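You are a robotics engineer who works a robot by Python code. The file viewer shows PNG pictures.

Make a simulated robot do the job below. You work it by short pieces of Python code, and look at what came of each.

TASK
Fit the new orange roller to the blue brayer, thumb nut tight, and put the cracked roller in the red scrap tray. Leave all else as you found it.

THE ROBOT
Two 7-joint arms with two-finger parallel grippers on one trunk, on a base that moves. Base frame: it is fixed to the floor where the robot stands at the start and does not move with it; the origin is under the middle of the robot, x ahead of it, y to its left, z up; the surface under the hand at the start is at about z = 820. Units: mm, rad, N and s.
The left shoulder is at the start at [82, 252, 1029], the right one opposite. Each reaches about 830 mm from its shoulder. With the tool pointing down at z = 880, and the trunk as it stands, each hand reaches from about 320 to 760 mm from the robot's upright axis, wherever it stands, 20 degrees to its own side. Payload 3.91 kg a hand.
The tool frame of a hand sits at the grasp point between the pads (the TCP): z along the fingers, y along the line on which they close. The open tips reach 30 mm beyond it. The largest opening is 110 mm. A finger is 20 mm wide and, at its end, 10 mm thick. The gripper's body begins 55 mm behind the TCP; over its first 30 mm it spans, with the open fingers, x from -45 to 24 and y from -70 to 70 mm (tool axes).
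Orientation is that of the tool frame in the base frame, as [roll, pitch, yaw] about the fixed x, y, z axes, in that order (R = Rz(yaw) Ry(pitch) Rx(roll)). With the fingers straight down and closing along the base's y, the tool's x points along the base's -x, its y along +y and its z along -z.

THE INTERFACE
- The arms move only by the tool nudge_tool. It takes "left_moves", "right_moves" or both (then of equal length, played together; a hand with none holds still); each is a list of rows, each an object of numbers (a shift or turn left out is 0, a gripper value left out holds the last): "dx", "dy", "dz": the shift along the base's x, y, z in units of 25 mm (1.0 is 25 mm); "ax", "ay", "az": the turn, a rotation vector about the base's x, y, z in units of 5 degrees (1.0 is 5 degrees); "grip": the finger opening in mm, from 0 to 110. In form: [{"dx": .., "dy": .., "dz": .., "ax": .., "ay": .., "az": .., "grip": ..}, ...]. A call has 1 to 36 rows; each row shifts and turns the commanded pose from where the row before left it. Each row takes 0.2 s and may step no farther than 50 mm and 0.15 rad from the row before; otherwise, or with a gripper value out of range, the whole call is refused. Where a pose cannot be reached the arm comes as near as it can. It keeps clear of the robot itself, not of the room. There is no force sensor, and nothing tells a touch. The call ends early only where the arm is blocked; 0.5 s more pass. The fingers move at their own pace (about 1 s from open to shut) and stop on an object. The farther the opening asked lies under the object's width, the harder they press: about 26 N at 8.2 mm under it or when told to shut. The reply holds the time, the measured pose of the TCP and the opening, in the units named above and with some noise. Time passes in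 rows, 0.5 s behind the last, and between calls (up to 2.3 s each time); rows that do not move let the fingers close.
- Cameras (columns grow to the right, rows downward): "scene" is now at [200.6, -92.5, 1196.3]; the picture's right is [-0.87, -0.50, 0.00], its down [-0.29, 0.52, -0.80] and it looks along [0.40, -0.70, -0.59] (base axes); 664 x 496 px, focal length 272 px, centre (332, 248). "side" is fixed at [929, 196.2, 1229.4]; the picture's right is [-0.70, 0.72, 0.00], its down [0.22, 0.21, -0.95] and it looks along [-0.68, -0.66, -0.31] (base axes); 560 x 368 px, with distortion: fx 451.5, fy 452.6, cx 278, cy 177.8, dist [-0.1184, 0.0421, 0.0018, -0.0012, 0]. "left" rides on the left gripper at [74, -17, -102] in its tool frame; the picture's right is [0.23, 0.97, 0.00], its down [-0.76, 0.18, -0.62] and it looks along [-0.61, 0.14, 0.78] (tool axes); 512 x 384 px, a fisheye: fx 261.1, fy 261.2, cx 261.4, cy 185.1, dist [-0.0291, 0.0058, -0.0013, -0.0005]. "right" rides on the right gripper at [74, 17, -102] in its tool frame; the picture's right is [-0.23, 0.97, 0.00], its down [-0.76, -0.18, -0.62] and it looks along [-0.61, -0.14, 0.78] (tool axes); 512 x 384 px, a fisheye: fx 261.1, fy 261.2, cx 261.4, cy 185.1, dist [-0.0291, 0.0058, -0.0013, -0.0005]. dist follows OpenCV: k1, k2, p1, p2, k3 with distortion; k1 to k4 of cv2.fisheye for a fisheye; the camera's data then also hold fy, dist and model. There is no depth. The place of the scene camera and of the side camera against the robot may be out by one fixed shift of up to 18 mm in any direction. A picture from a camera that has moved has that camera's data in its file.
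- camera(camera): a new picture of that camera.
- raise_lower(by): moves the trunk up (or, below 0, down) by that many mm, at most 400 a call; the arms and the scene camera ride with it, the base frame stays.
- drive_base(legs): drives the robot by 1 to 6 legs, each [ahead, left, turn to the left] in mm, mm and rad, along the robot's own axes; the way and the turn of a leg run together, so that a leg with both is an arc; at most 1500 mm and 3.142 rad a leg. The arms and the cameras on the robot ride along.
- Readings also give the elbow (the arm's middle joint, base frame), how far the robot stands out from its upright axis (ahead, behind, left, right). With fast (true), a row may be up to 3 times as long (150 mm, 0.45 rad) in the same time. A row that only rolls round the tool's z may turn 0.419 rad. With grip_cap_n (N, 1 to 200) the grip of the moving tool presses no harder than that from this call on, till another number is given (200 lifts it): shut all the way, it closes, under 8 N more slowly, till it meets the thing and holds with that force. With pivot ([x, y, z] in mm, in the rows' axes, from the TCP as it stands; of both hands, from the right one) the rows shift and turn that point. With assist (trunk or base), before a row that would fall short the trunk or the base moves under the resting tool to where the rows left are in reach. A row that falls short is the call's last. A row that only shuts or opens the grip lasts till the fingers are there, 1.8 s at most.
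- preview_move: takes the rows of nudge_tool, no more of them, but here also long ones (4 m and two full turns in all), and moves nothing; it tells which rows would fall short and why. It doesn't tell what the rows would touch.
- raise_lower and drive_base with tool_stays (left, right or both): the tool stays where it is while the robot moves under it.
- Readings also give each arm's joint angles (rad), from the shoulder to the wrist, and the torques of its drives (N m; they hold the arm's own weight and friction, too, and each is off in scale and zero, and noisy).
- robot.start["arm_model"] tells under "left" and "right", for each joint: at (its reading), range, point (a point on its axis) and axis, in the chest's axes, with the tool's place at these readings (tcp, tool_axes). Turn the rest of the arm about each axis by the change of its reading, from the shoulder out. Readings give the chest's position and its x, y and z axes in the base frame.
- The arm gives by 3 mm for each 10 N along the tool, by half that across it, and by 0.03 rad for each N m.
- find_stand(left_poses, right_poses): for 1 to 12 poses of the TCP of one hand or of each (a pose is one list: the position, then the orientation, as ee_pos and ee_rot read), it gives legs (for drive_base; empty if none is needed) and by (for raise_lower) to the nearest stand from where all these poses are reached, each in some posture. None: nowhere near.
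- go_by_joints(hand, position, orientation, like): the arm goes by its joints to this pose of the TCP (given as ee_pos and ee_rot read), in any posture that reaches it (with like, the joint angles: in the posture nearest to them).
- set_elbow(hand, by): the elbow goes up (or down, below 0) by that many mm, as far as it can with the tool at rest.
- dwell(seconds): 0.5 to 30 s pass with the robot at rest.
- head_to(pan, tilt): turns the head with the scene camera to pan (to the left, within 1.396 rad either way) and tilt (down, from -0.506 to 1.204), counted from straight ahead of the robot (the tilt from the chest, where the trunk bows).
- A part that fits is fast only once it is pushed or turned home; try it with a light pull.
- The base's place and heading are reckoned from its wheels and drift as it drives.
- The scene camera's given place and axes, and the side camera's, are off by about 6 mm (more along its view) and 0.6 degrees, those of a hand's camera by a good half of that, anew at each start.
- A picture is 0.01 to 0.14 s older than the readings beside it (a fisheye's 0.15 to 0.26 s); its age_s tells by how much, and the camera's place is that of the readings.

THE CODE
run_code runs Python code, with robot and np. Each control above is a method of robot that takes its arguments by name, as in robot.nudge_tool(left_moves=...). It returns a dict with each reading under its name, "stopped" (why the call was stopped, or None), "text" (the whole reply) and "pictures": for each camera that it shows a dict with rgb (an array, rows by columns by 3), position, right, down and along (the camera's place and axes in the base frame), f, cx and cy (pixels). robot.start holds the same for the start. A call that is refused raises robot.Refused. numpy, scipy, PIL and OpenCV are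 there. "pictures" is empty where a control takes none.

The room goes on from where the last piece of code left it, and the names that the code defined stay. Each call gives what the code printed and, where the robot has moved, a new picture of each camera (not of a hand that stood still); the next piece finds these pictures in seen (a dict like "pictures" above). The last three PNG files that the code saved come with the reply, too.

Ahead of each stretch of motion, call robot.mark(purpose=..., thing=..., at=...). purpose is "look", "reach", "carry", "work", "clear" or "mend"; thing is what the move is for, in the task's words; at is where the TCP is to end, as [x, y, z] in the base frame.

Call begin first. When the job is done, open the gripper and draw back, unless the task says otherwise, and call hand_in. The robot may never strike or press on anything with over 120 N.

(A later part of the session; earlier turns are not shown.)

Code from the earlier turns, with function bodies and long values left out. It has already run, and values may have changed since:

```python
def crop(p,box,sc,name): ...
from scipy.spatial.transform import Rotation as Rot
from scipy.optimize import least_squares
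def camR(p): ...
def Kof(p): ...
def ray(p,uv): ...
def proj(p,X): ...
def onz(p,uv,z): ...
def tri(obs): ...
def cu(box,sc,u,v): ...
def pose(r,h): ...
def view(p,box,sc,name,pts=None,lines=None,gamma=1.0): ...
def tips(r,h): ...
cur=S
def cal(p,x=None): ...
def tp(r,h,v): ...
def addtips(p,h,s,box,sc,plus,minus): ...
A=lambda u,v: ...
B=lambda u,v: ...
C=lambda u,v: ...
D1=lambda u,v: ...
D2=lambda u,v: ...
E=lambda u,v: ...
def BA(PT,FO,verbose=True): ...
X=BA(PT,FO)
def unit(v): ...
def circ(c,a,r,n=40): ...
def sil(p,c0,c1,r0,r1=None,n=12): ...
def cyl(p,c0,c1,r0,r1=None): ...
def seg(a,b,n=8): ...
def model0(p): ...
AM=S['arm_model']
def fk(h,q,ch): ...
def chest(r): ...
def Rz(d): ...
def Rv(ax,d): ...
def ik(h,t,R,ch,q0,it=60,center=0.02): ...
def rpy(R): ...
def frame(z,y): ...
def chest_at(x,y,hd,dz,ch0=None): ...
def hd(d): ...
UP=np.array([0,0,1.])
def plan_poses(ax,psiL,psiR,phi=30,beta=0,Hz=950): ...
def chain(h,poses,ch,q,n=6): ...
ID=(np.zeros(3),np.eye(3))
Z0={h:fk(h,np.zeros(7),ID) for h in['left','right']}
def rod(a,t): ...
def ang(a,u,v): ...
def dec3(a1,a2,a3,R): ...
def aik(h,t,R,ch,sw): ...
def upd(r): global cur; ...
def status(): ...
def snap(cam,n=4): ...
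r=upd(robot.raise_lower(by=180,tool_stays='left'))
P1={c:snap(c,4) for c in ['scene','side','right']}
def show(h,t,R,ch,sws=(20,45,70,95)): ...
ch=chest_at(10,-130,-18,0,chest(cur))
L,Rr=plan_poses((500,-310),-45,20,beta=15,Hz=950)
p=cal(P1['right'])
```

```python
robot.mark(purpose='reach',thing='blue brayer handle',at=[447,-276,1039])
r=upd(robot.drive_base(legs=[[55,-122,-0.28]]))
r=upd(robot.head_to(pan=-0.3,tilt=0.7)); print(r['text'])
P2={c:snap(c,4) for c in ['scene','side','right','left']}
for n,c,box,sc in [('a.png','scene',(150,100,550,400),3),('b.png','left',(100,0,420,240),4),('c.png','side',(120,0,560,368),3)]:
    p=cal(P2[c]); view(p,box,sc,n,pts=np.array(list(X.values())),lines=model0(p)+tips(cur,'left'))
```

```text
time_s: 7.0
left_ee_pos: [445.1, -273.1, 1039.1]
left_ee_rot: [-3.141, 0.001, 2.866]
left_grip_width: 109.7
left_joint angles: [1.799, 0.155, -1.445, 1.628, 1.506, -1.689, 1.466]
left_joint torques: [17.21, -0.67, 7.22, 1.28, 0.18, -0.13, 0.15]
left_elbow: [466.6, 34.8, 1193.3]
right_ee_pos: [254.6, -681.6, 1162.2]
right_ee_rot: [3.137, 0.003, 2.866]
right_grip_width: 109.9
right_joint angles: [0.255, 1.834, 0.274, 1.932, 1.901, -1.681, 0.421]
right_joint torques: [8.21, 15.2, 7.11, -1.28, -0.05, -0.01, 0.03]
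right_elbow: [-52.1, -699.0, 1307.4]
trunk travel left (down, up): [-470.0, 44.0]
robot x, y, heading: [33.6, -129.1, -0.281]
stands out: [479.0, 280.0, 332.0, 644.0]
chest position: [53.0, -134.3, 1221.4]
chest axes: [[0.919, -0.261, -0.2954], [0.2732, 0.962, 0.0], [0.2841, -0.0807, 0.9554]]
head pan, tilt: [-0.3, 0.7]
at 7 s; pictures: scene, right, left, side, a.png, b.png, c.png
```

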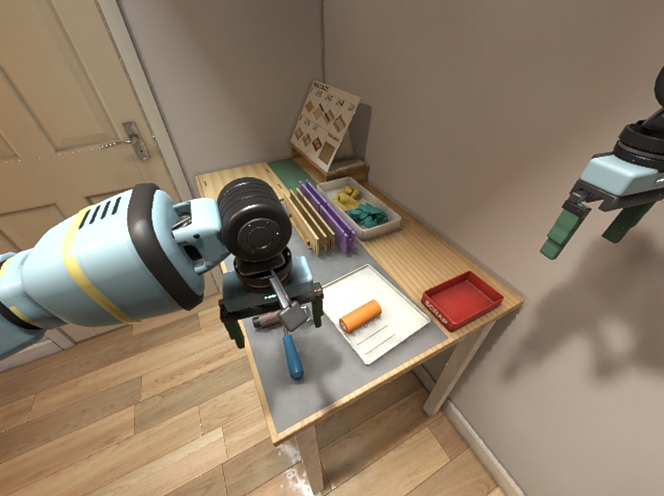

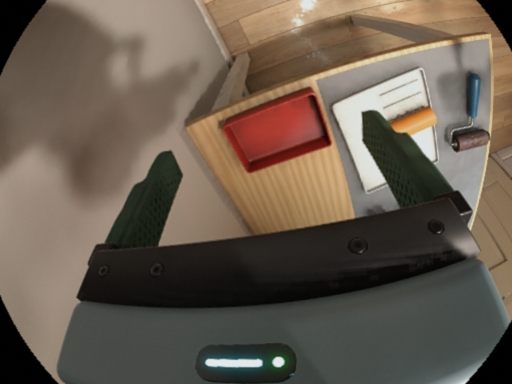

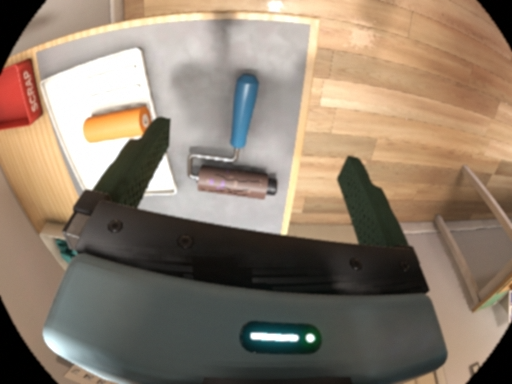

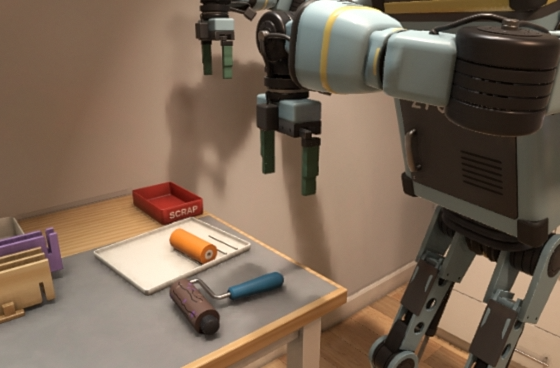

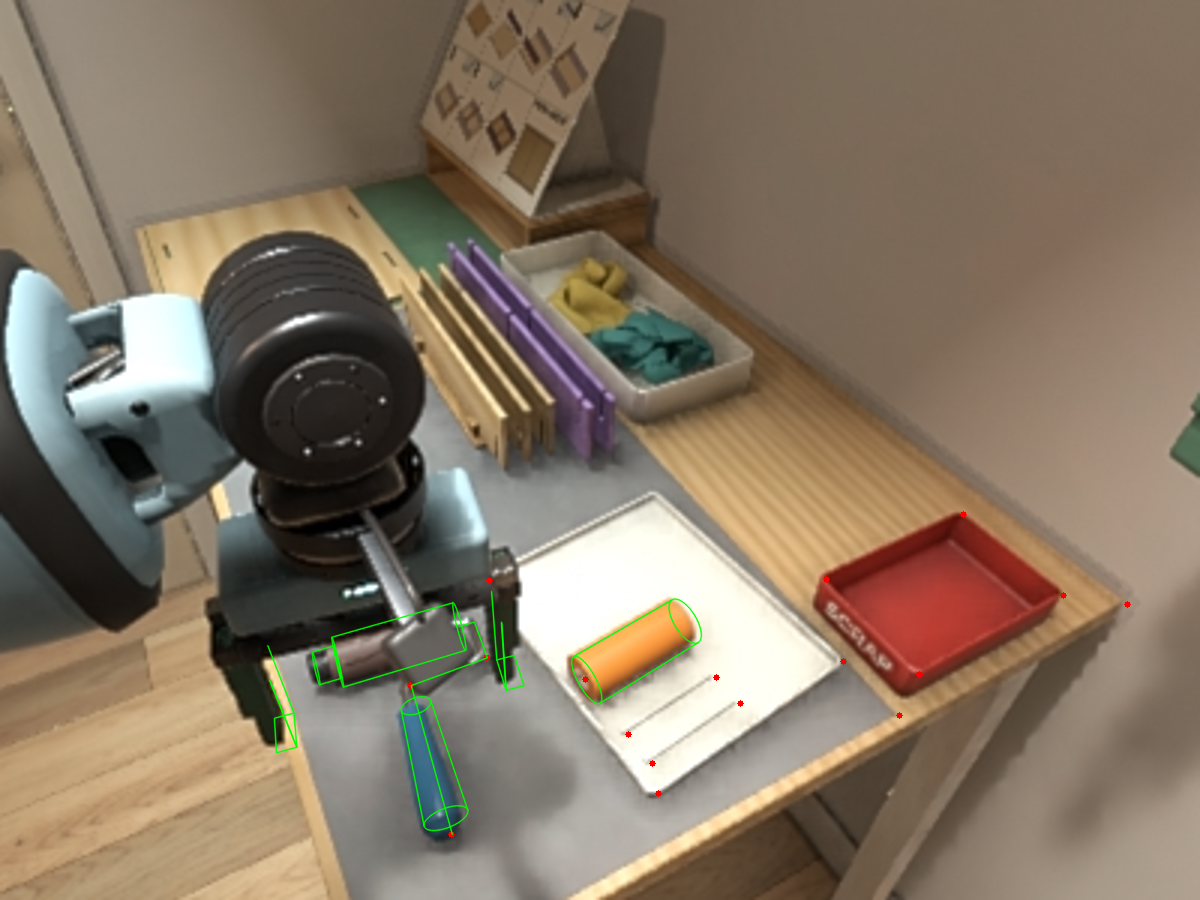

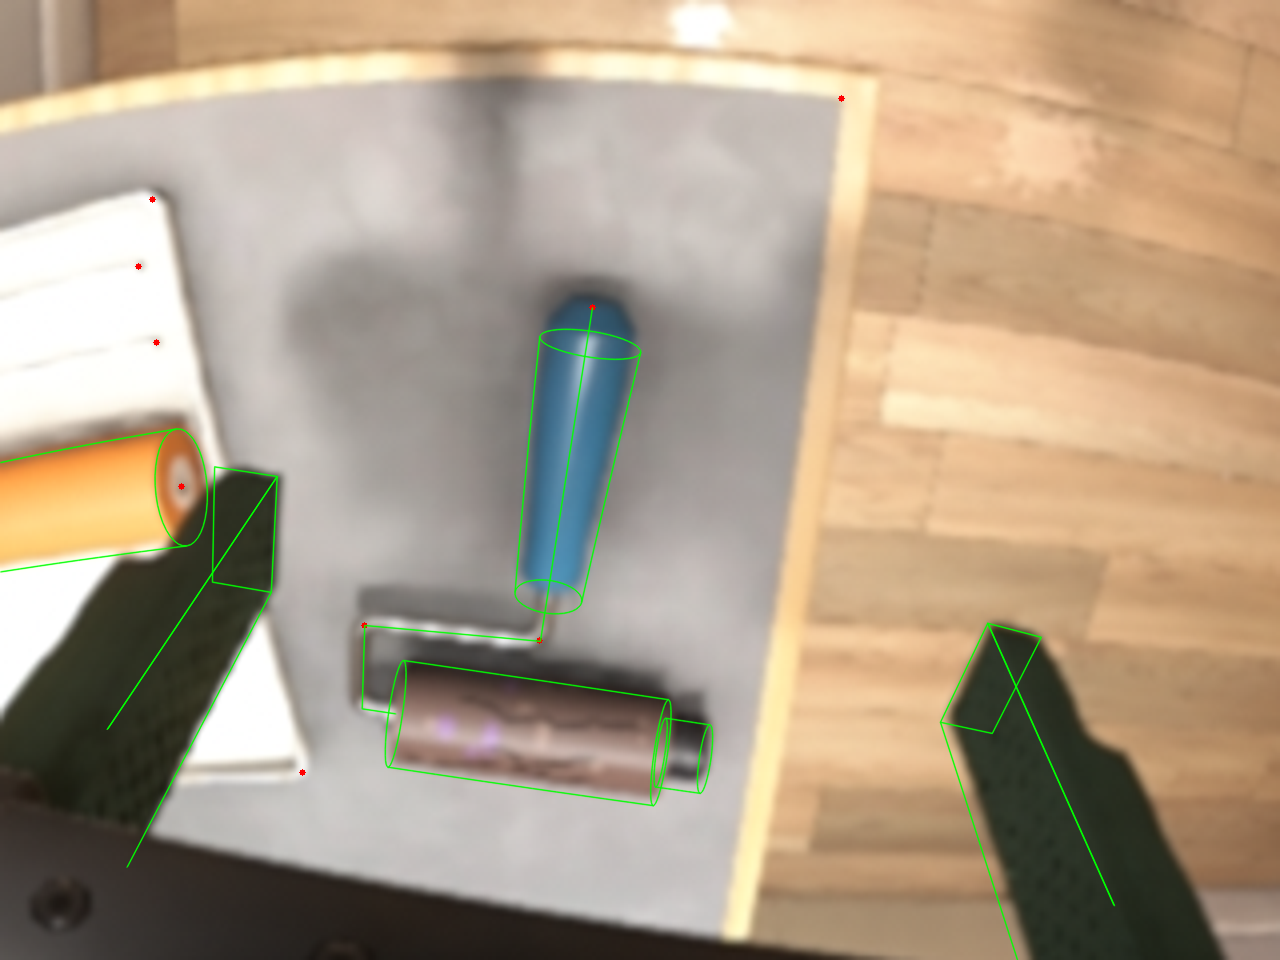

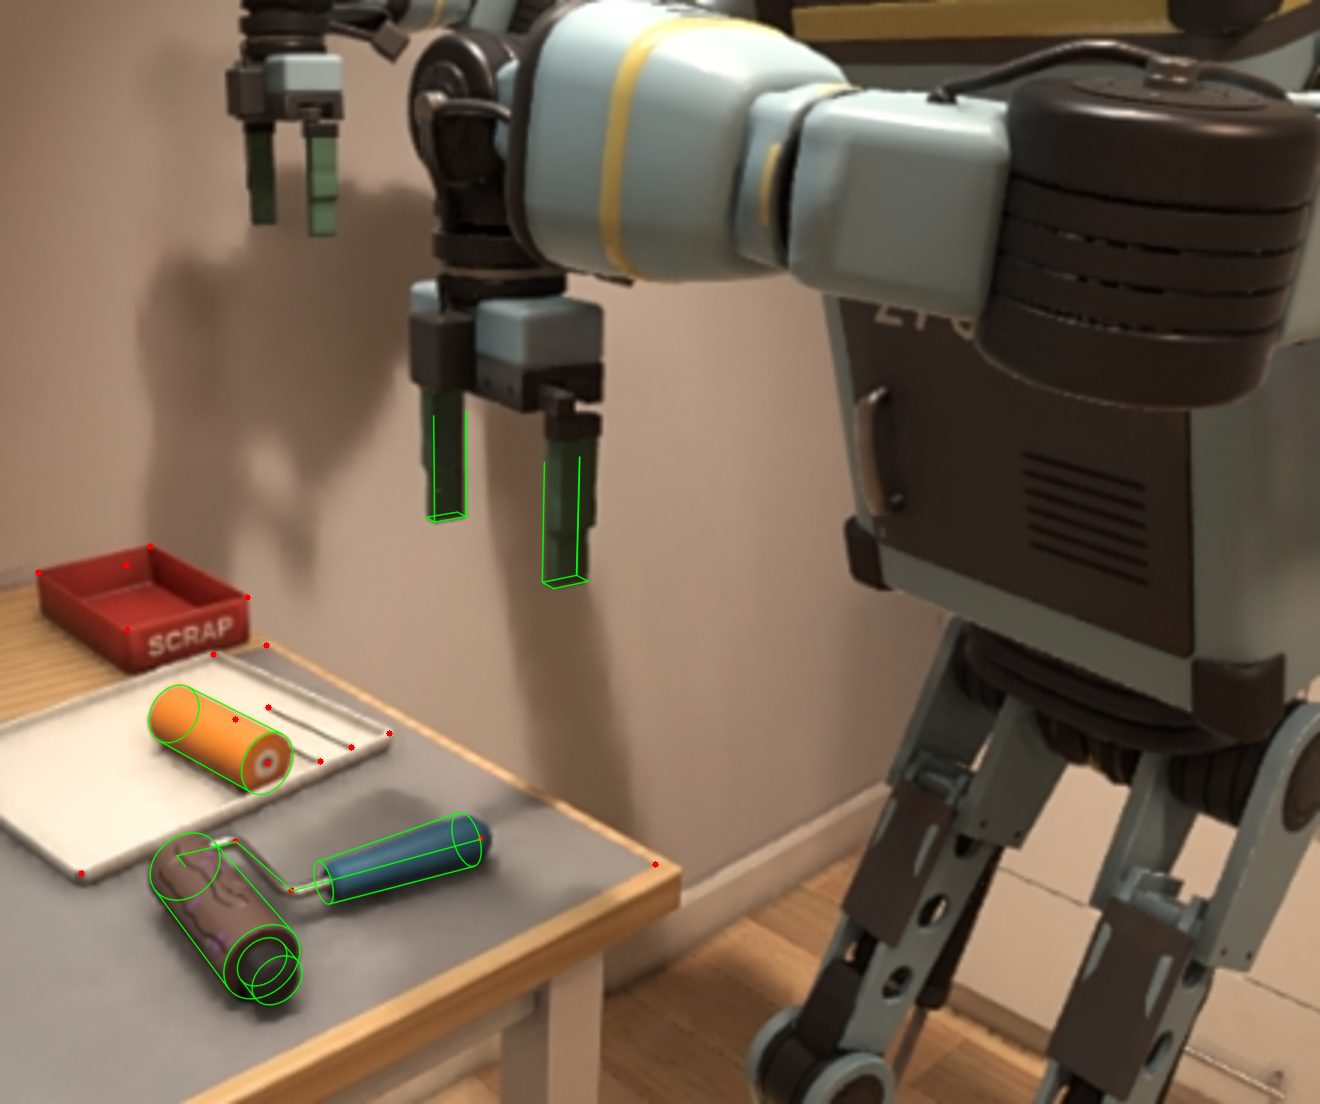

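```python
def rows_from(t0,R0,poses,grips=None):
    rows=[]
    for i,(t,R) in enumerate(poses):
        d=(t-t0)/25; a=np.degrees(Rot.from_matrix(R@R0.T).as_rotvec())/5
        row=dict(dx=d[0],dy=d[1],dz=d[2],ax=a[0],ay=a[1],az=a[2])
        if grips is not None and grips[i] is not None: row['grip']=grips[i]
        rows.append({k:float(v) for k,v in row.items()}); t0,R0=t,R
    return rows
def slerp(R0,R1,s): return Rot.from_rotvec(Rot.from_matrix(R1@R0.T).as_rotvec()*s).as_matrix()@R0
def smooth(s): s=np.clip(s,0,1); return s*s*(3-2*s)
def bez(ps,s):
    ps=[np.array(p,float) for p in ps]
    while len(ps)>1: ps=[a*(1-s)+b*s for a,b in zip(ps[:-1],ps[1:])]
    return ps[0]
def sample(f,vmax=40,wmax=.125,n=None,ease=.25):
    ss=np.linspace(0,1,201); F=[f(s) for s in ss]
    c=np.r_[0,np.cumsum([max(np.linalg.norm(b[0]-a[0])/vmax,Rot.from_matrix(b[1]@a[1].T).magnitude()/wmax,1e-6) for a,b in zip(F[:-1],F[1:])])]
    def w(n): 
        x=np.ones(n); 
        if n>=4: x[0]=.5;x[-1]=.3;x[-2]=.65
        return x
    if n is None:
        n=1
        while w(n).sum()<c[-1]: n+=1
    u=np.cumsum(w(n))/w(n).sum()*c[-1]
    return [f(s) for s in np.interp(u,c,ss)]
def curve(t0,R0,ctrl,R1,r0=0,r1=1):
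    return lambda s:(bez([t0]+list(ctrl),s),slerp(R0,R1,np.clip((s-r0)/(r1-r0),0,1)))
CMD={}
def resync(h): CMD[h]=pose(cur,h)
def go(left=None,right=None,gl=None,gr=None,preview=False,**kw):
    a={}
    for h,ps,g in(('left',left,gl),('right',right,gr)):
        if ps is not None:
            if g is not None and np.isscalar(g): g=[g]*len(ps)
            a[h+'_moves']=rows_from(*CMD[h],ps,g)
    if preview: print(robot.preview_move(**a)['text']); return
    r=upd(robot.nudge_tool(**a,**kw))
    for h,ps in(('left',left),('right',right)):
        if ps is not None:
            CMD[h]=ps[-1]; t,R=pose(cur,h)
            print(h,len(ps),'rows; at',t,'err',(t-CMD[h][0]).round(1),np.degrees(Rot.from_matrix(R@CMD[h][1].T).as_rotvec()).round(2),'grip',cur[h+'_grip_width'],'q',np.round(cur[h+'_joint angles'],2))
    if r.get('stopped') or 'short' in r['text']: print(r['text'])
    return r
resync('left');resync('right')
a0=unit([.223,.975,0]); c0=np.array([600.3,-322.3,839.]); d0=unit(np.array([a0[1],-a0[0],0])+[0,0,.038])
n0=np.cross(d0,a0); print(n0)
zt=d0*np.sin(np.radians(30))-n0*np.cos(np.radians(30)); Rg=frame(zt,a0); g=c0-86*d0; tg=g-zt*20.5
print(tg,'lowest corner',min((tg+Rg@[sx*10,0,30])[2] for sx in(1,-1)))
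t0,R0=CMD['left']
ps=sample(curve(t0,R0,[tg-zt*110,tg-zt*50,tg],Rg,0,.7),vmax=32)
go(left=ps,preview=True)
robot.mark(purpose='reach',thing='blue brayer handle',at=tg.tolist())
go(left=ps,gl=52)
P3={c:snap(c,4) for c in ['scene','side','left']}
for n,c,box,sc in [('b.png','left',(100,0,420,260),4),('c.png','side',(160,180,360,350),6)]:
    p=cal(P3[c]); view(p,box,sc,n,lines=model0(p)+tips(cur,'left'),gamma=.8)
```

```text
[-0.037  0.008  0.999]
[ 505.883 -300.705  853.086] lowest corner 822.3681728579807
every row is in reach
left 8 rows; at [ 505.8 -300.1  852.9] err [-0.1  0.6 -0.2] [ 0.17 -0.24 -0.25] grip 52.4 q [ 1.59  0.07 -1.85  1.52  0.71 -1.32  1.74]
at 9 s; pictures: scene, left, side, b.png, c.png
```

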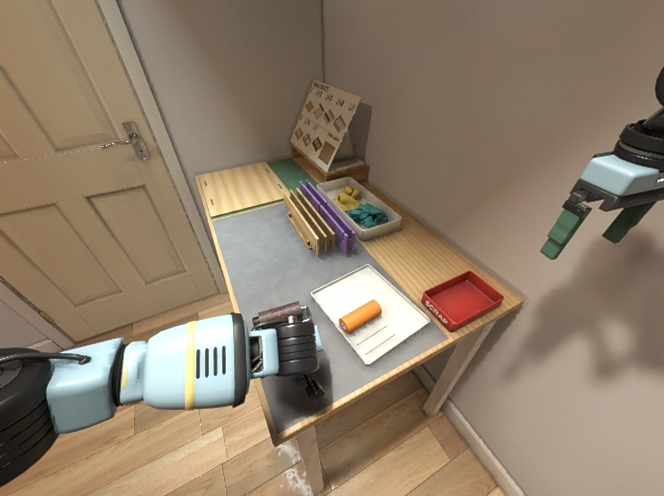

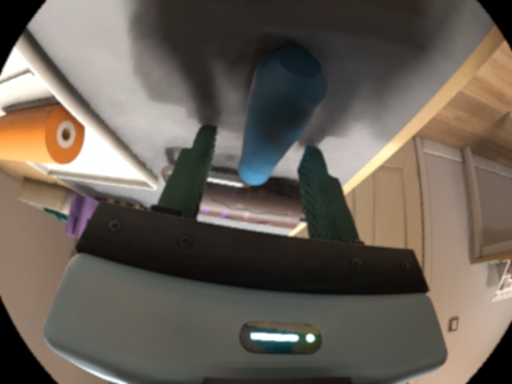

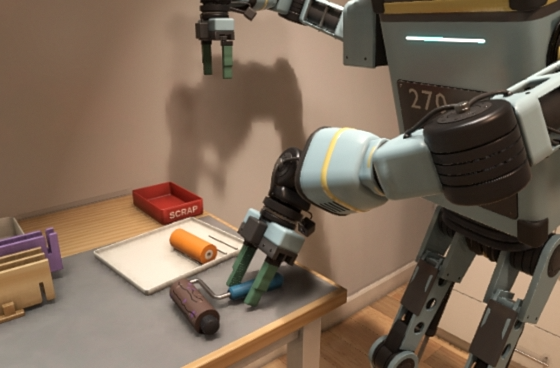

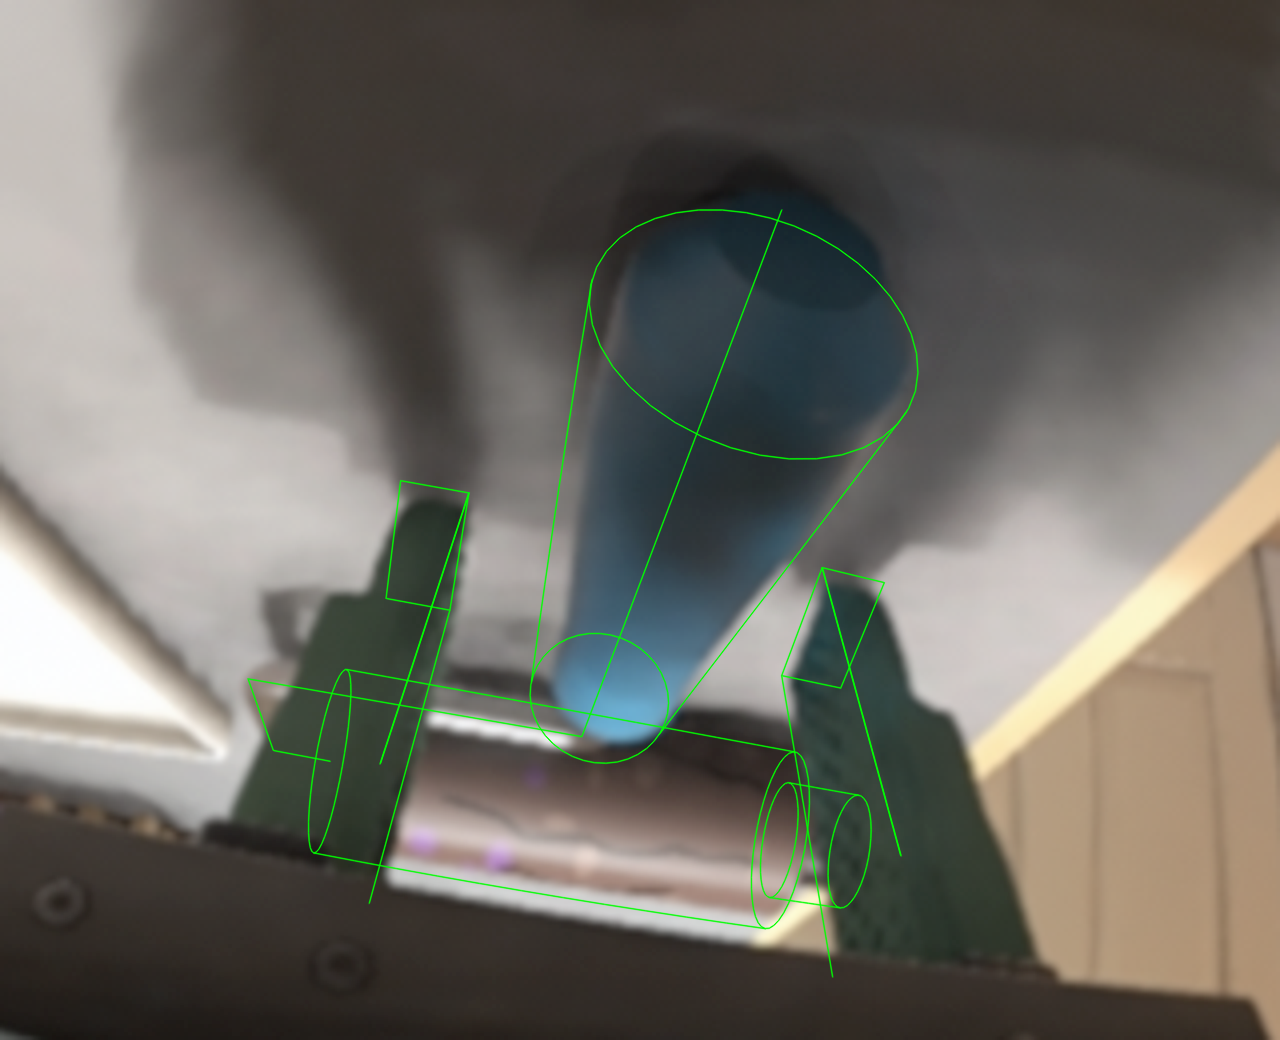

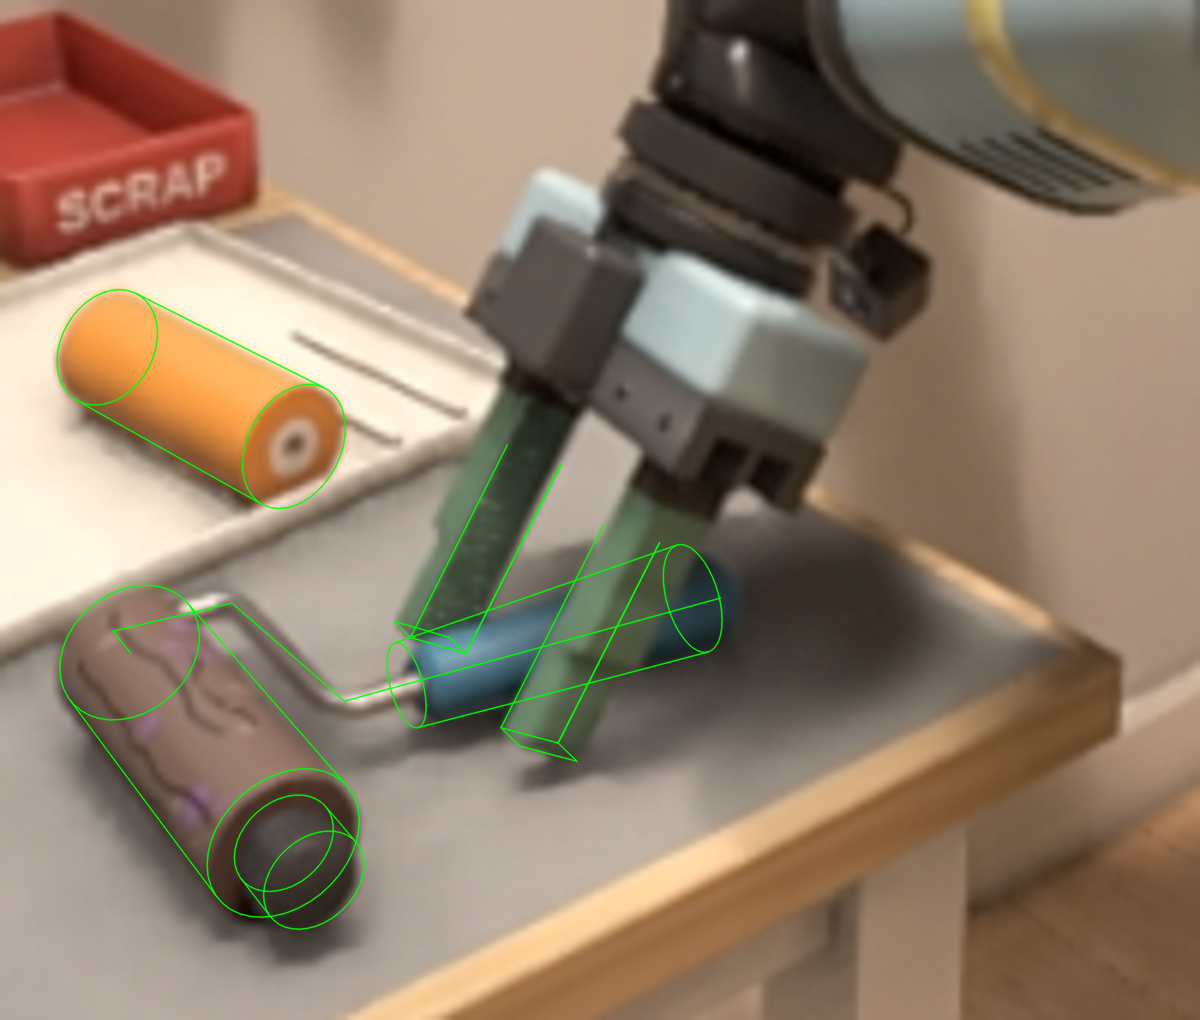

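```python
t0,R0=CMD['left']
go(left=[(t0+a0*1.0,R0),(t0+a0*1.0,R0)],gl=[None,0]) if False else None
r=upd(robot.nudge_tool(left_moves=[dict(grip=0)])); status()
P4={c:snap(c,3) for c in ['side','left']}
tL,RL=CMD['left']
B_c=RL.T@(c0-tL); B_d=RL.T@d0; print(B_c,B_d)
Rh=frame(hd(-45),UP); AX=np.array([495,-312,950.]); th=AX-Rh@B_c; print(th,Rh@B_d)
f=curve(tL,RL,[tL+[0,0,90],th+[0,-25,5],th],Rh,.13,1)
ps=sample(f,vmax=25,wmax=.115)
for t,R in ps:
    c=t+R@B_c; a=R[:,1]; d=R@B_d
    print(t.round(0),'low pts',(c-66*a)[2].round(0),((c-50*a)[2]-20*np.sqrt(1-a[2]**2+1e-9)).round(0),(c-160*d)[2].round(0),(c-66*a).round(0))
go(left=ps,preview=True)
for n,c,box,sc in [('b.png','left',(100,0,420,260),3),('c.png','side',(160,180,360,350),5)]:
    p=cal(P4[c]); view(p,box,sc,n,lines=model0(p)+tips(cur,'left'),gamma=.8)
```

```text
left [ 505.6 -300.3  852.9] z [ 0.519 -0.117 -0.847] y [0.224 0.975 0.003] grip 24.4 
   q [ 1.585  0.075 -1.843  1.52   0.705 -1.323  1.737] elbow [446.0, 12.8, 1115.5] tq [16.5  -1.56  7.29  1.71 -0.23 -0.34  0.13]
right [ 253.8 -680.6 1162.3] z [ 0.004  0.004 -1.   ] y [0.272 0.962 0.005] grip 109.9 
   q [ 0.257  1.834  0.274  1.932  1.901 -1.682  0.421] elbow [-52.1, -699.0, 1307.4] tq [ 8.24 15.24  7.04 -1.25 -0.06  0.01  0.03]
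[-74.478   0.     63.5  ] [-0.866 -0.     0.5  ]
[ 502.763 -214.435  950.   ] [-0.259 -0.966 -0.   ]
[ 506. -300.  865.] low pts 851.0 831.0 845.0 [ 586. -386.  851.]
[ 506. -297.  886.] low pts 872.0 852.0 865.0 [ 585. -384.  872.]
[ 506. -295.  895.] low pts 883.0 864.0 871.0 [ 580. -386.  883.]
[ 505. -292.  903.] low pts 892.0 875.0 876.0 [ 575. -387.  892.]
[ 505. -289.  911.] low pts 900.0 884.0 880.0 [ 569. -387.  900.]
[ 505. -285.  918.] low pts 907.0 892.0 885.0 [ 564. -387.  907.]
[ 505. -281.  923.] low pts 912.0 899.0 889.0 [ 558. -386.  912.]
[ 505. -276.  929.] low pts 916.0 905.0 893.0 [ 552. -384.  916.]
[ 505. -272.  933.] low pts 919.0 910.0 898.0 [ 546. -381.  919.]
[ 504. -267.  937.] low pts 920.0 913.0 902.0 [ 540. -378.  920.]
[ 504. -262.  941.] low pts 921.0 916.0 906.0 [ 534. -374.  921.]
[ 504. -256.  944.] low pts 920.0 917.0 910.0 [ 528. -370.  920.]
[ 504. -251.  946.] low pts 919.0 918.0 914.0 [ 523. -365.  919.]
[ 504. -246.  948.] low pts 917.0 918.0 919.0 [ 517. -359.  917.]
[ 503. -241.  949.] low pts 914.0 917.0 923.0 [ 513. -353.  914.]
[ 503. -236.  950.] low pts 910.0 916.0 927.0 [ 508. -347.  910.]
[ 503. -231.  951.] low pts 905.0 913.0 932.0 [ 505. -340.  905.]
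[ 503. -226.  951.] low pts 900.0 911.0 936.0 [ 501. -333.  900.]
[ 503. -222.  951.] low pts 895.0 907.0 941.0 [ 499. -326.  895.]
[ 503. -218.  951.] low pts 890.0 904.0 946.0 [ 496. -319.  890.]
[ 503. -215.  950.] low pts 886.0 901.0 949.0 [ 495. -314.  886.]
[ 503. -214.  950.] low pts 884.0 900.0 950.0 [ 495. -312.  884.]
every row is in reach
at 10 s; pictures: scene, left, side, b.png, c.png
```

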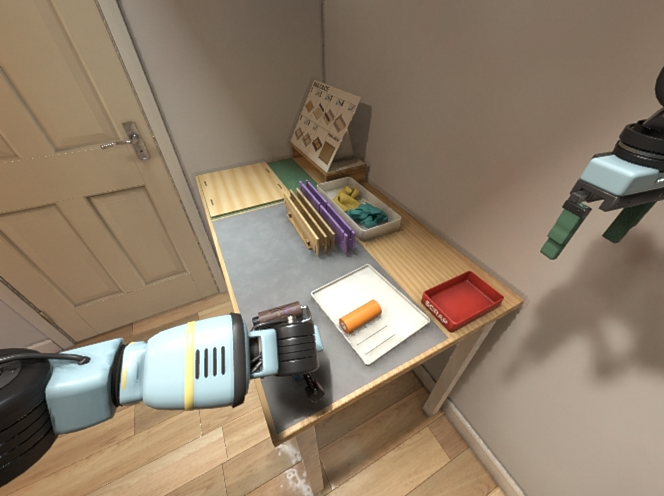

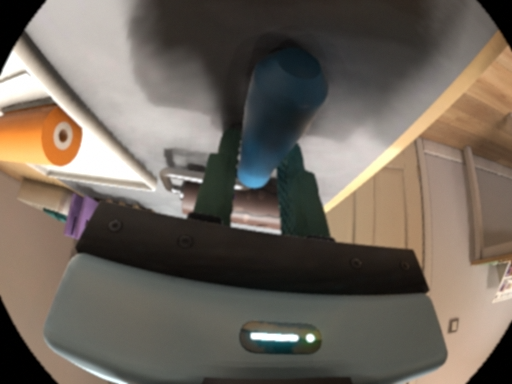

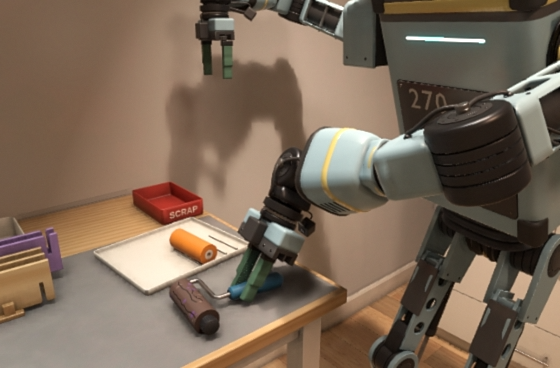

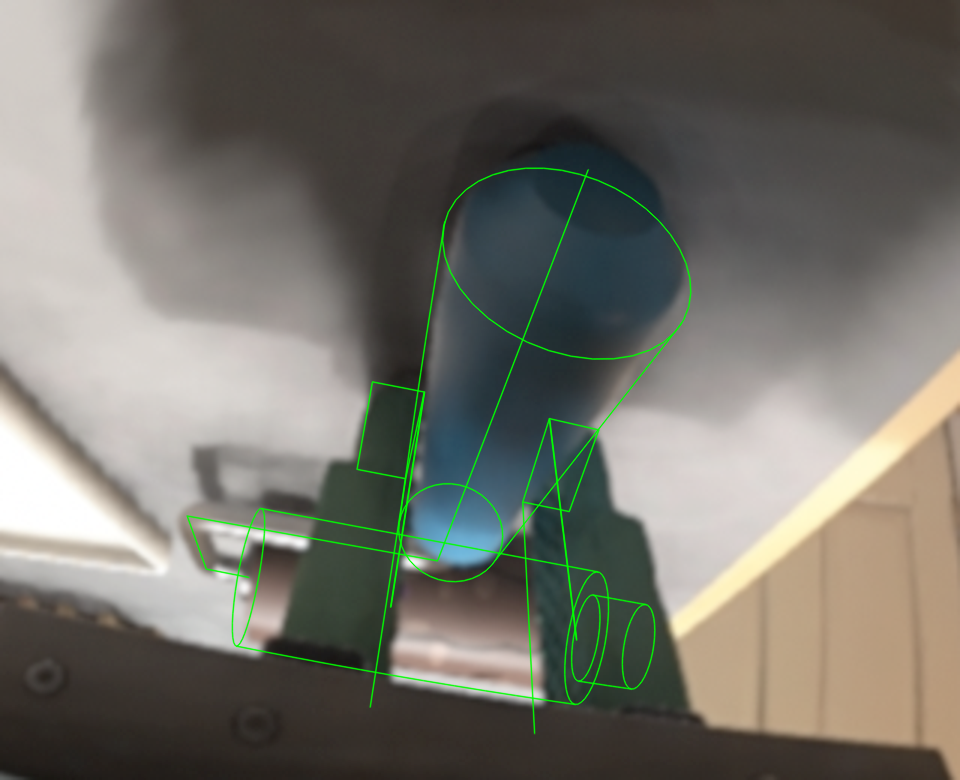

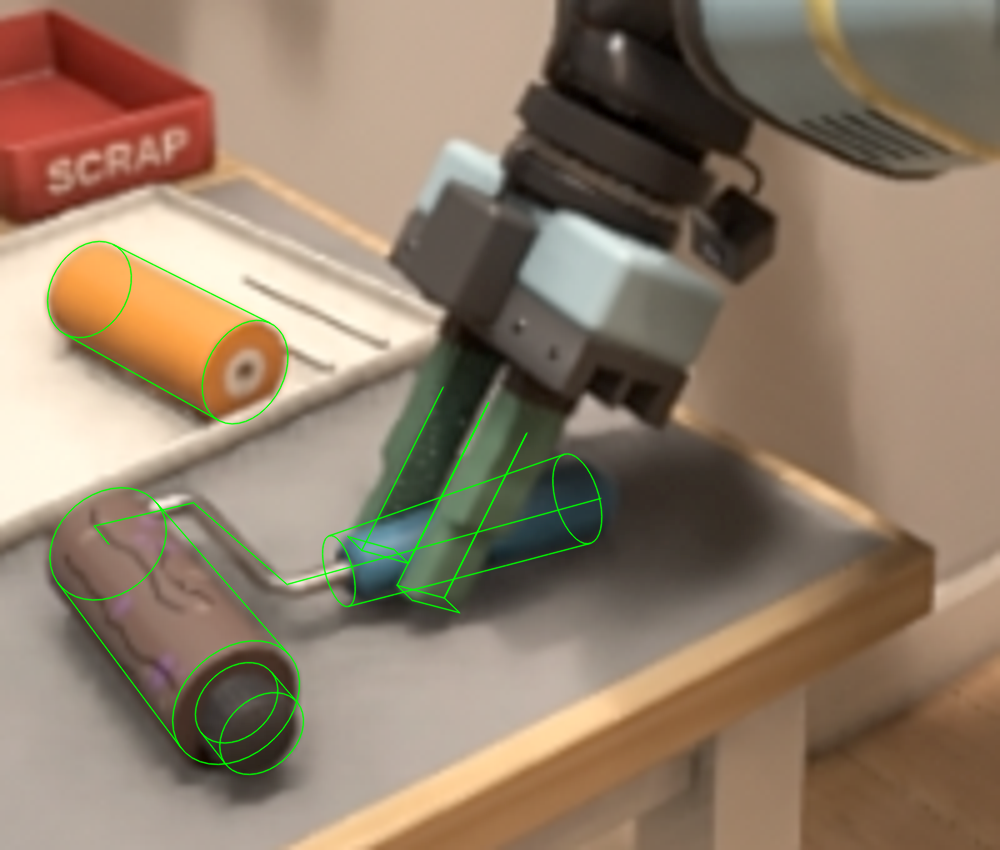

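```python
robot.mark(purpose='carry',thing='blue brayer',at=th.tolist())
go(left=ps[:3])
def brayer(p,c,a,d,roller=True,nut=True):
    L=[]
    if roller: L+=cyl(p,c-50*a,c+50*a,19.7)
    else: L+=cyl(p,c-50*a,c+62*a,3)
    if nut: L+=cyl(p,c+50.5*a,c+66*a,13)
    L+=cyl(p,c-63*d,c-148*d,10,14)
    L+=[np.array([c-50*a,c-63*a,c-63*a-38*d,c-38*d,c-63*d])]
    return L
def held(): 
    t,R=pose(cur,'left'); return t+R@B_c,R[:,1],R@B_d
P5={c:snap(c,3) for c in ['side','left']}
for n,c,box,sc in [('b.png','left',(100,0,420,260),3),('c.png','side',(160,160,360,330),5)]:
    p=cal(P5[c]); view(p,box,sc,n,lines=brayer(p,*held()),gamma=.8)
```

```text
left 3 rows; at [ 504.5 -295.1  896.3] err [-1.1  0.   1.2] [0.15 0.14 0.21] grip 24.4 q [ 1.67  0.09 -1.85  1.62  0.71 -1.41  1.7 ]
at 11 s; pictures: scene, left, side, b.png, c.png
```

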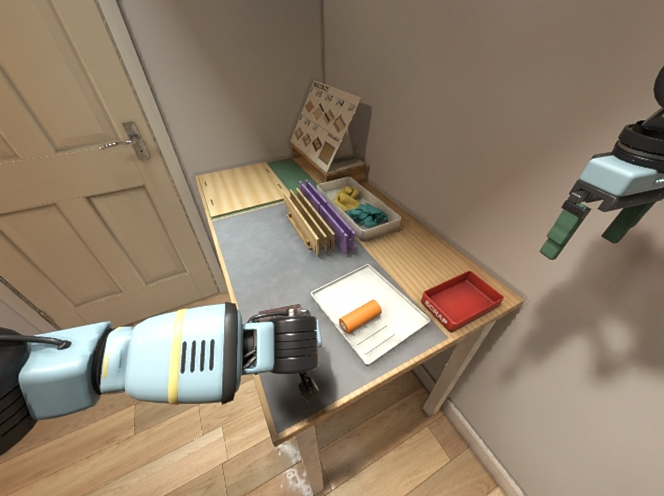

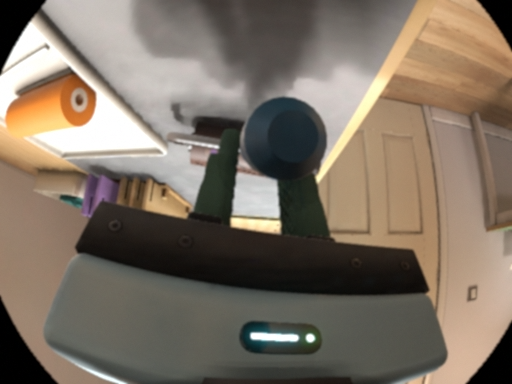

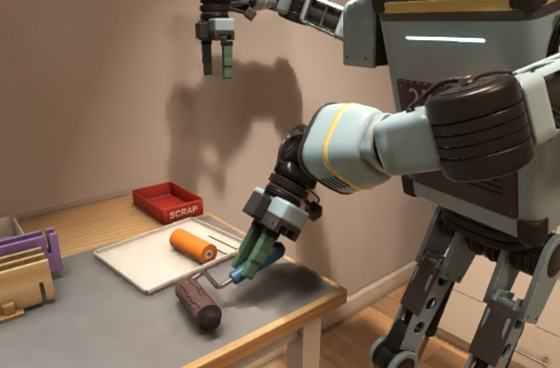

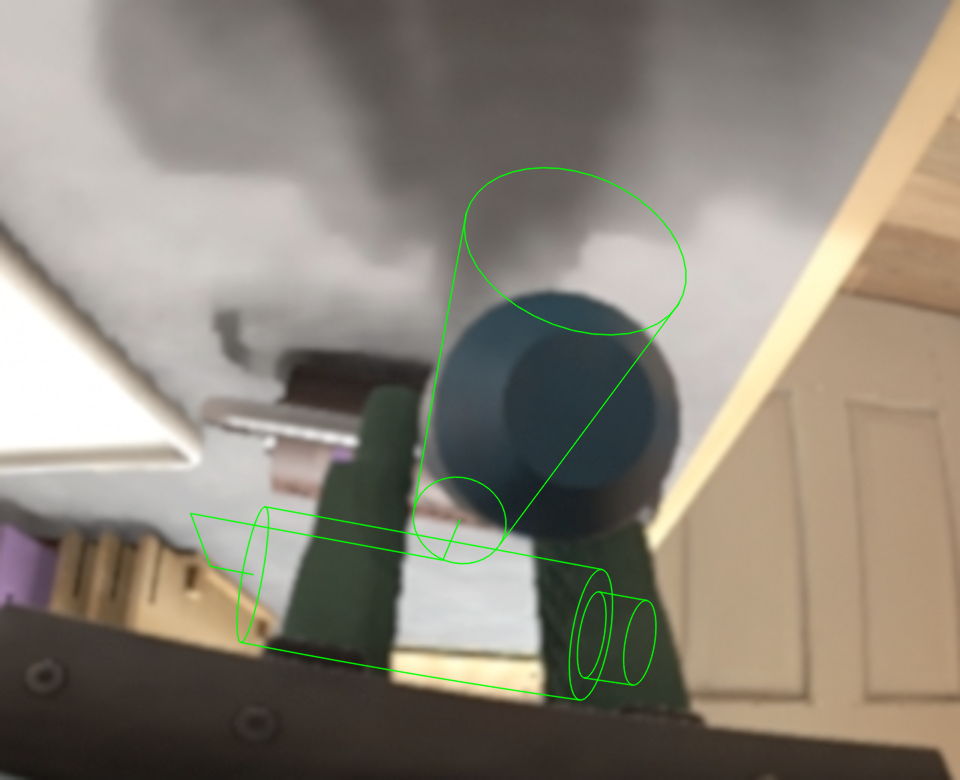

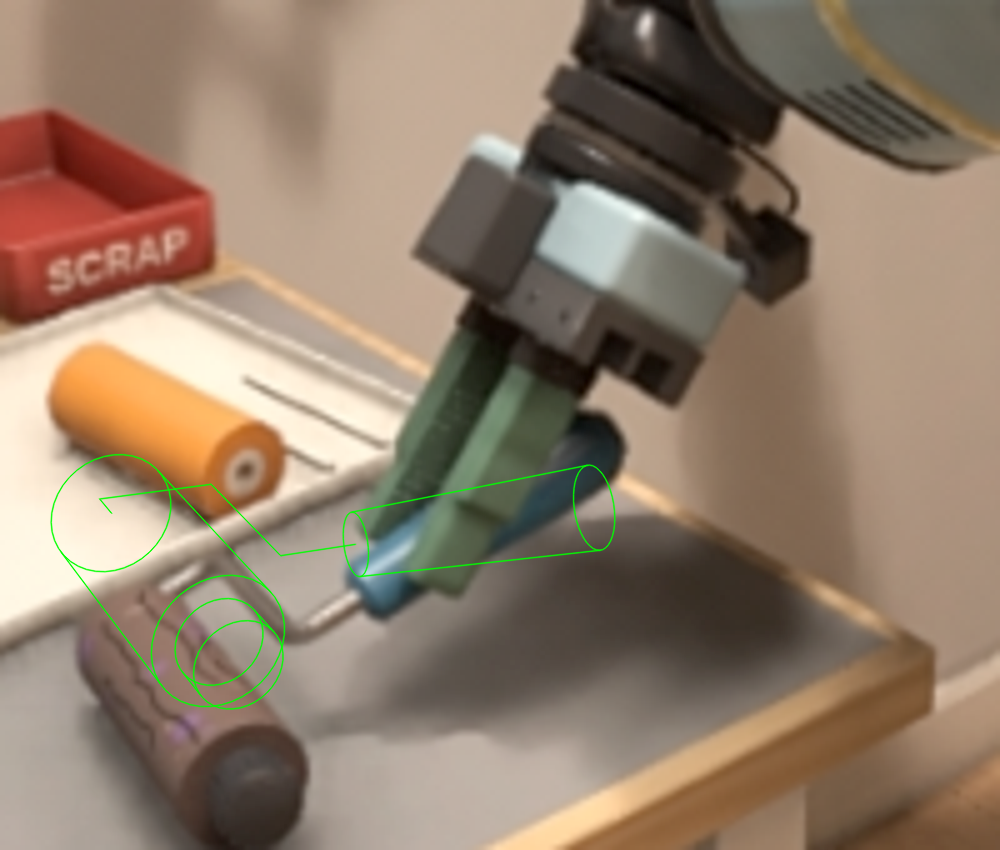

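```python
pS=cal(P5['side']); pL=cal(P5['left'])
def BF(x,base):
    c,a,d=base; R=Rot.from_rotvec(x[3:6]).as_matrix(); return c+x[:3],R@a,R@d
def fitpts(obs,base,prior=None):
    def res(x):
        c,a,d=BF(x,base); r=[]
        for p,(ka,kd),uv in obs: r+=list(proj(p,c+ka*a+kd*d)[0]-uv)
        if prior: r+=prior(c,a,d)
        return np.array(r)
    o=least_squares(res,np.zeros(6),x_scale=[1,1,1,.01,.01,.01]); print('res',o.fun.round(1)); return BF(o.x,base)
s_=lambda u,v:cu((160,160),5,u,v); l_=lambda u,v:cu((100,0),3,u,v)
obs=[(pS,(66,0),s_(255,797)),(pS,(0,-38),s_(300,632)),(pS,(0,-63),s_(368,592)),(pS,(-63,-38),s_(212,563)),(pL,(0,-160),l_(580,410)),(pL,(-63,-38),l_(212,408))]
c,a,d=fitpts(obs,(c0,a0,d0)); print(c,a,d)
t,R=pose(cur,'left'); print('in tool',R.T@(c-t),R.T@a,R.T@d, np.degrees(np.arctan2((R.T@d)[2],-(R.T@d)[0])))
for k in [80,90,100,110]: print(k,R.T@(c-k*d-t), B_c-k*B_d)
view(pL,(100,0,420,260),3,'b.png',lines=brayer(pL,c,a,d),gamma=.8); view(pS,(160,190,360,350),6,'c.png',lines=brayer(pS,c,a,d),gamma=.8);
```

```text
res [ 0.9  0.3 -1.8  0.  -1.9 -0.6  2.3 -1.1 -0.1 -0.1  0.6 -0.2]
[ 595.33  -319.286  844.984] [0.299 0.95  0.087] [ 0.905 -0.253 -0.341]
in tool [-45.601  -0.965  96.891] [-0.014  1.    -0.   ] [-0.558 -0.008  0.83 ] 56.10278713452246
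80 [-0.986 -0.33  30.49 ] [-5.196  0.    23.5  ]
90 [ 4.591 -0.251 22.19 ] [ 3.464  0.    18.5  ]
100 [10.167 -0.171 13.89 ] [12.124  0.    13.5  ]
110 [15.744 -0.092  5.59 ] [20.785  0.     8.5  ]
at 11 s; pictures: b.png, c.png
```

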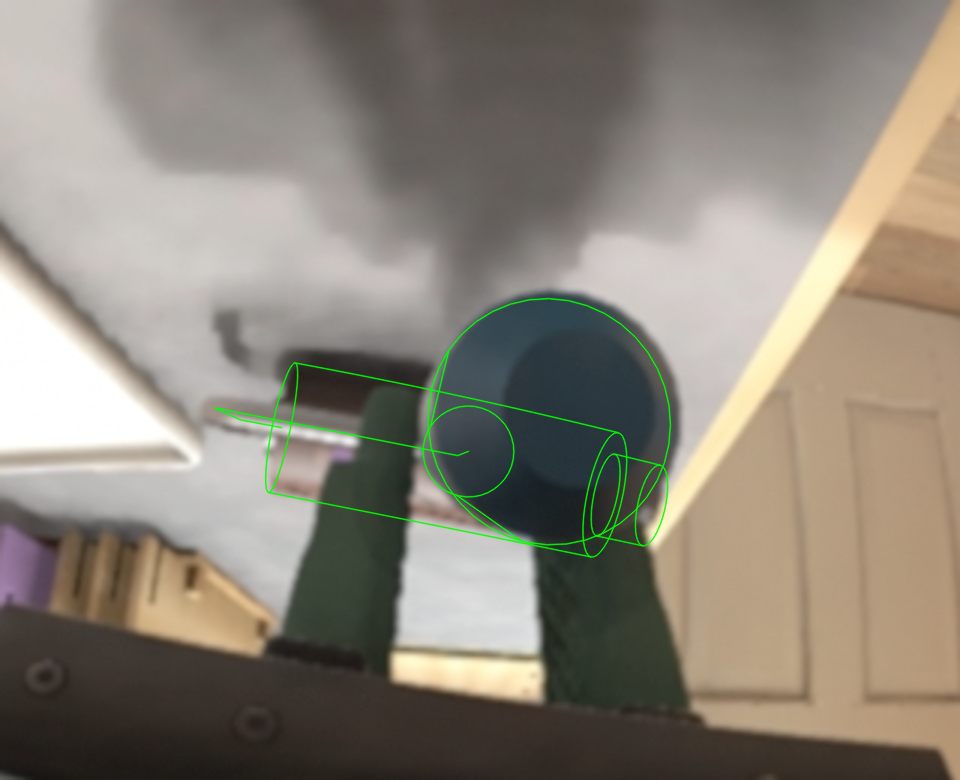

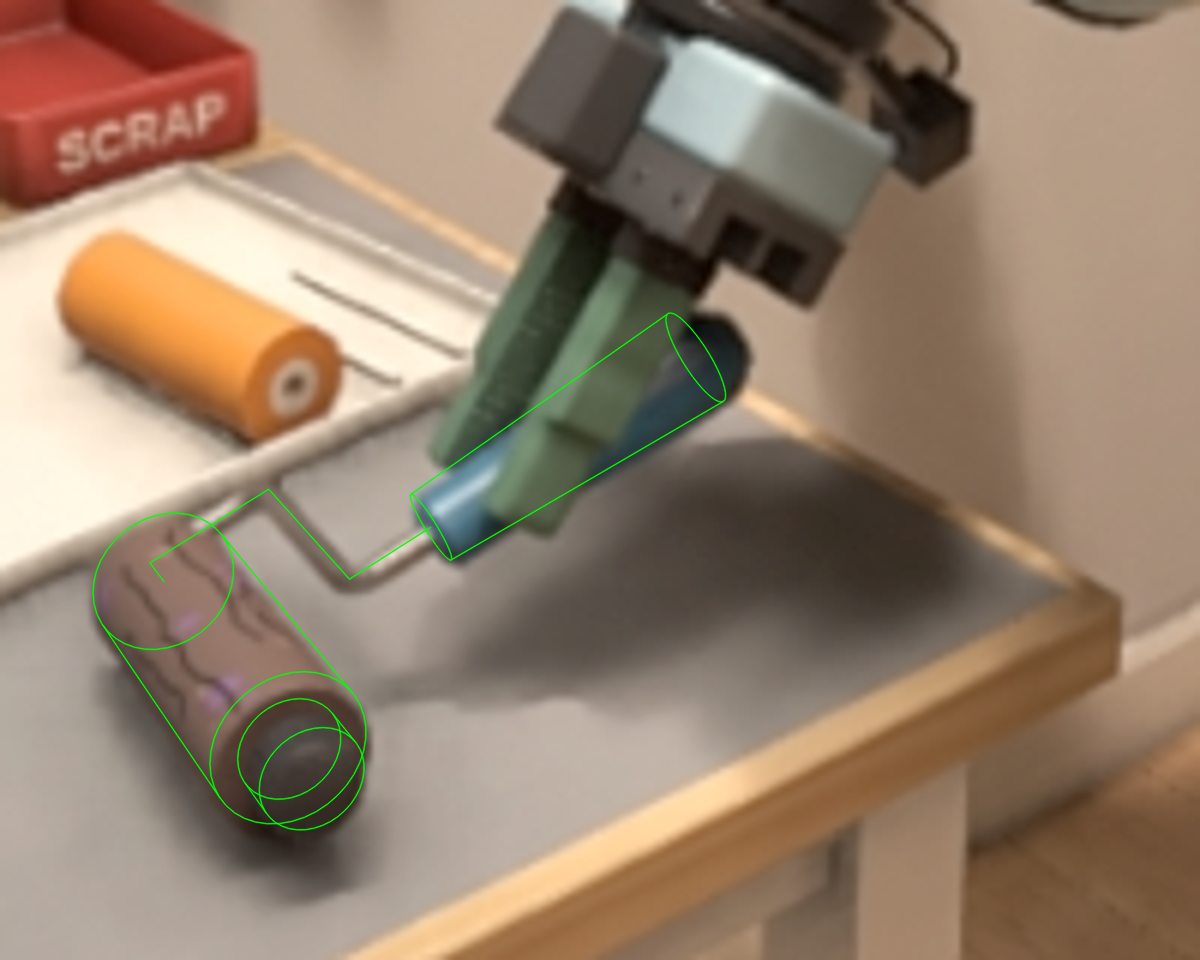

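```python
tL,RL=pose(cur,'left')
phi=np.radians(56); B_d=np.array([-np.cos(phi),0,np.sin(phi)]); B_c=np.array([10,0,13.8])+100*B_d
Rrel=np.c_[B_d,[0,1,0],np.cross(B_d,[0,1,0])]
tC,RC=CMD['left']; Rb0=RC@Rrel; cc0=tC+RC@B_c
e0=Rot.from_matrix(Rb0).as_euler('xyz',degrees=True); print(e0,cc0)
def lowest(Rb):
    d,a=Rb[:,0],Rb[:,1]
    return min(-50*a[2]-20*np.sqrt(max(0,1-a[2]**2)),-62*a[2]-3,-62*a[2]-38*d[2]-3)
P0xy=(cc0-52*Rb0[:,1])[:2]; z0=cc0[2]+lowest(Rb0); print(z0)
AX=np.array([495,-312,950.]); YAW=-79
def f(s):
    u=min(s/.72,1); v=smooth((s-.62)/.38)
    rho=e0[0]+(90-e0[0])*u; yaw=e0[2]+(YAW-e0[2])*min(s/.85,1); sl=(e0[1]+(12-e0[1])*u)*(1-v)
    Rb=Rot.from_euler('xyz',[rho,sl,yaw],degrees=True).as_matrix()
    c=np.r_[P0xy+[0,8*u],0]+52*Rb[:,1]*[1,1,0]; c[2]=z0+5*u-lowest(Rb)
    vz=smooth((s-.6)/.35); vxy=smooth((s-.66)/.34)
    c=c+(AX-c)*[vxy,vxy,vz]
    R=Rb@Rrel.T; return c-R@B_c,R
ps=sample(f,vmax=25,wmax=.12)
body=np.array([[x,y,z] for x in(-45,24) for y in(-65,65) for z in(-55,-110)]+[[95,-17,-102],[74,-40,-102],[0,-25,30]])
for t,R in ps:
    Rb=R@Rrel; c=t+R@B_c; print(t.round(0),c.round(0),'low',round(c[2]+lowest(Rb)),'hand',(body@R.T+t)[:,2].min().round(0),'tq',round(Rb[2,2],2))
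go(left=ps,preview=True)
```

```text
[  4.693  19.654 -15.41 ] [ 596.88  -318.915  844.51 ]
820.7171962936376
[ 508. -294.  897.] [ 599. -320.  847.] low 821 hand 870.0 tq 0.94
[ 512. -292.  900.] [ 603. -321.  851.] low 821 hand 871.0 tq 0.92
[ 516. -290.  903.] [ 606. -324.  855.] low 821 hand 873.0 tq 0.91
[ 520. -289.  905.] [ 609. -327.  859.] low 822 hand 874.0 tq 0.88
[ 524. -288.  908.] [ 611. -330.  862.] low 822 hand 875.0 tq 0.84
[ 526. -288.  909.] [ 613. -334.  865.] low 822 hand 876.0 tq 0.8
[ 529. -288.  911.] [ 613. -338.  868.] low 823 hand 876.0 tq 0.76
[ 531. -288.  912.] [ 614. -342.  871.] low 823 hand 877.0 tq 0.7
[ 532. -288.  912.] [ 613. -346.  873.] low 823 hand 877.0 tq 0.64
[ 533. -287.  912.] [ 612. -350.  875.] low 824 hand 876.0 tq 0.58
[ 534. -287.  913.] [ 610. -354.  878.] low 824 hand 878.0 tq 0.51
[ 535. -287.  914.] [ 607. -358.  881.] low 824 hand 877.0 tq 0.43
[ 535. -286.  915.] [ 604. -362.  884.] low 824 hand 874.0 tq 0.35
[ 535. -285.  915.] [ 600. -365.  886.] low 825 hand 870.0 tq 0.27
[ 534. -283.  915.] [ 595. -367.  889.] low 826 hand 868.0 tq 0.18
[ 533. -281.  919.] [ 590. -368.  896.] low 833 hand 866.0 tq 0.09
[ 526. -273.  924.] [ 578. -364.  906.] low 842 hand 864.0 tq 0.0
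[ 513. -255.  935.] [ 558. -351.  921.] low 857 hand 873.0 tq 0.0
[ 499. -237.  944.] [ 536. -337.  935.] low 871 hand 881.0 tq 0.0
[ 479. -223.  950.] [ 515. -324.  946.] low 881 hand 886.0 tq 0.0
[ 465. -215.  951.] [ 501. -316.  950.] low 885 hand 887.0 tq -0.0
[ 459. -211.  950.] [ 495. -312.  950.] low 885 hand 885.0 tq 0.0
every row is in reach
at 11 s; pictures: scene, side
```

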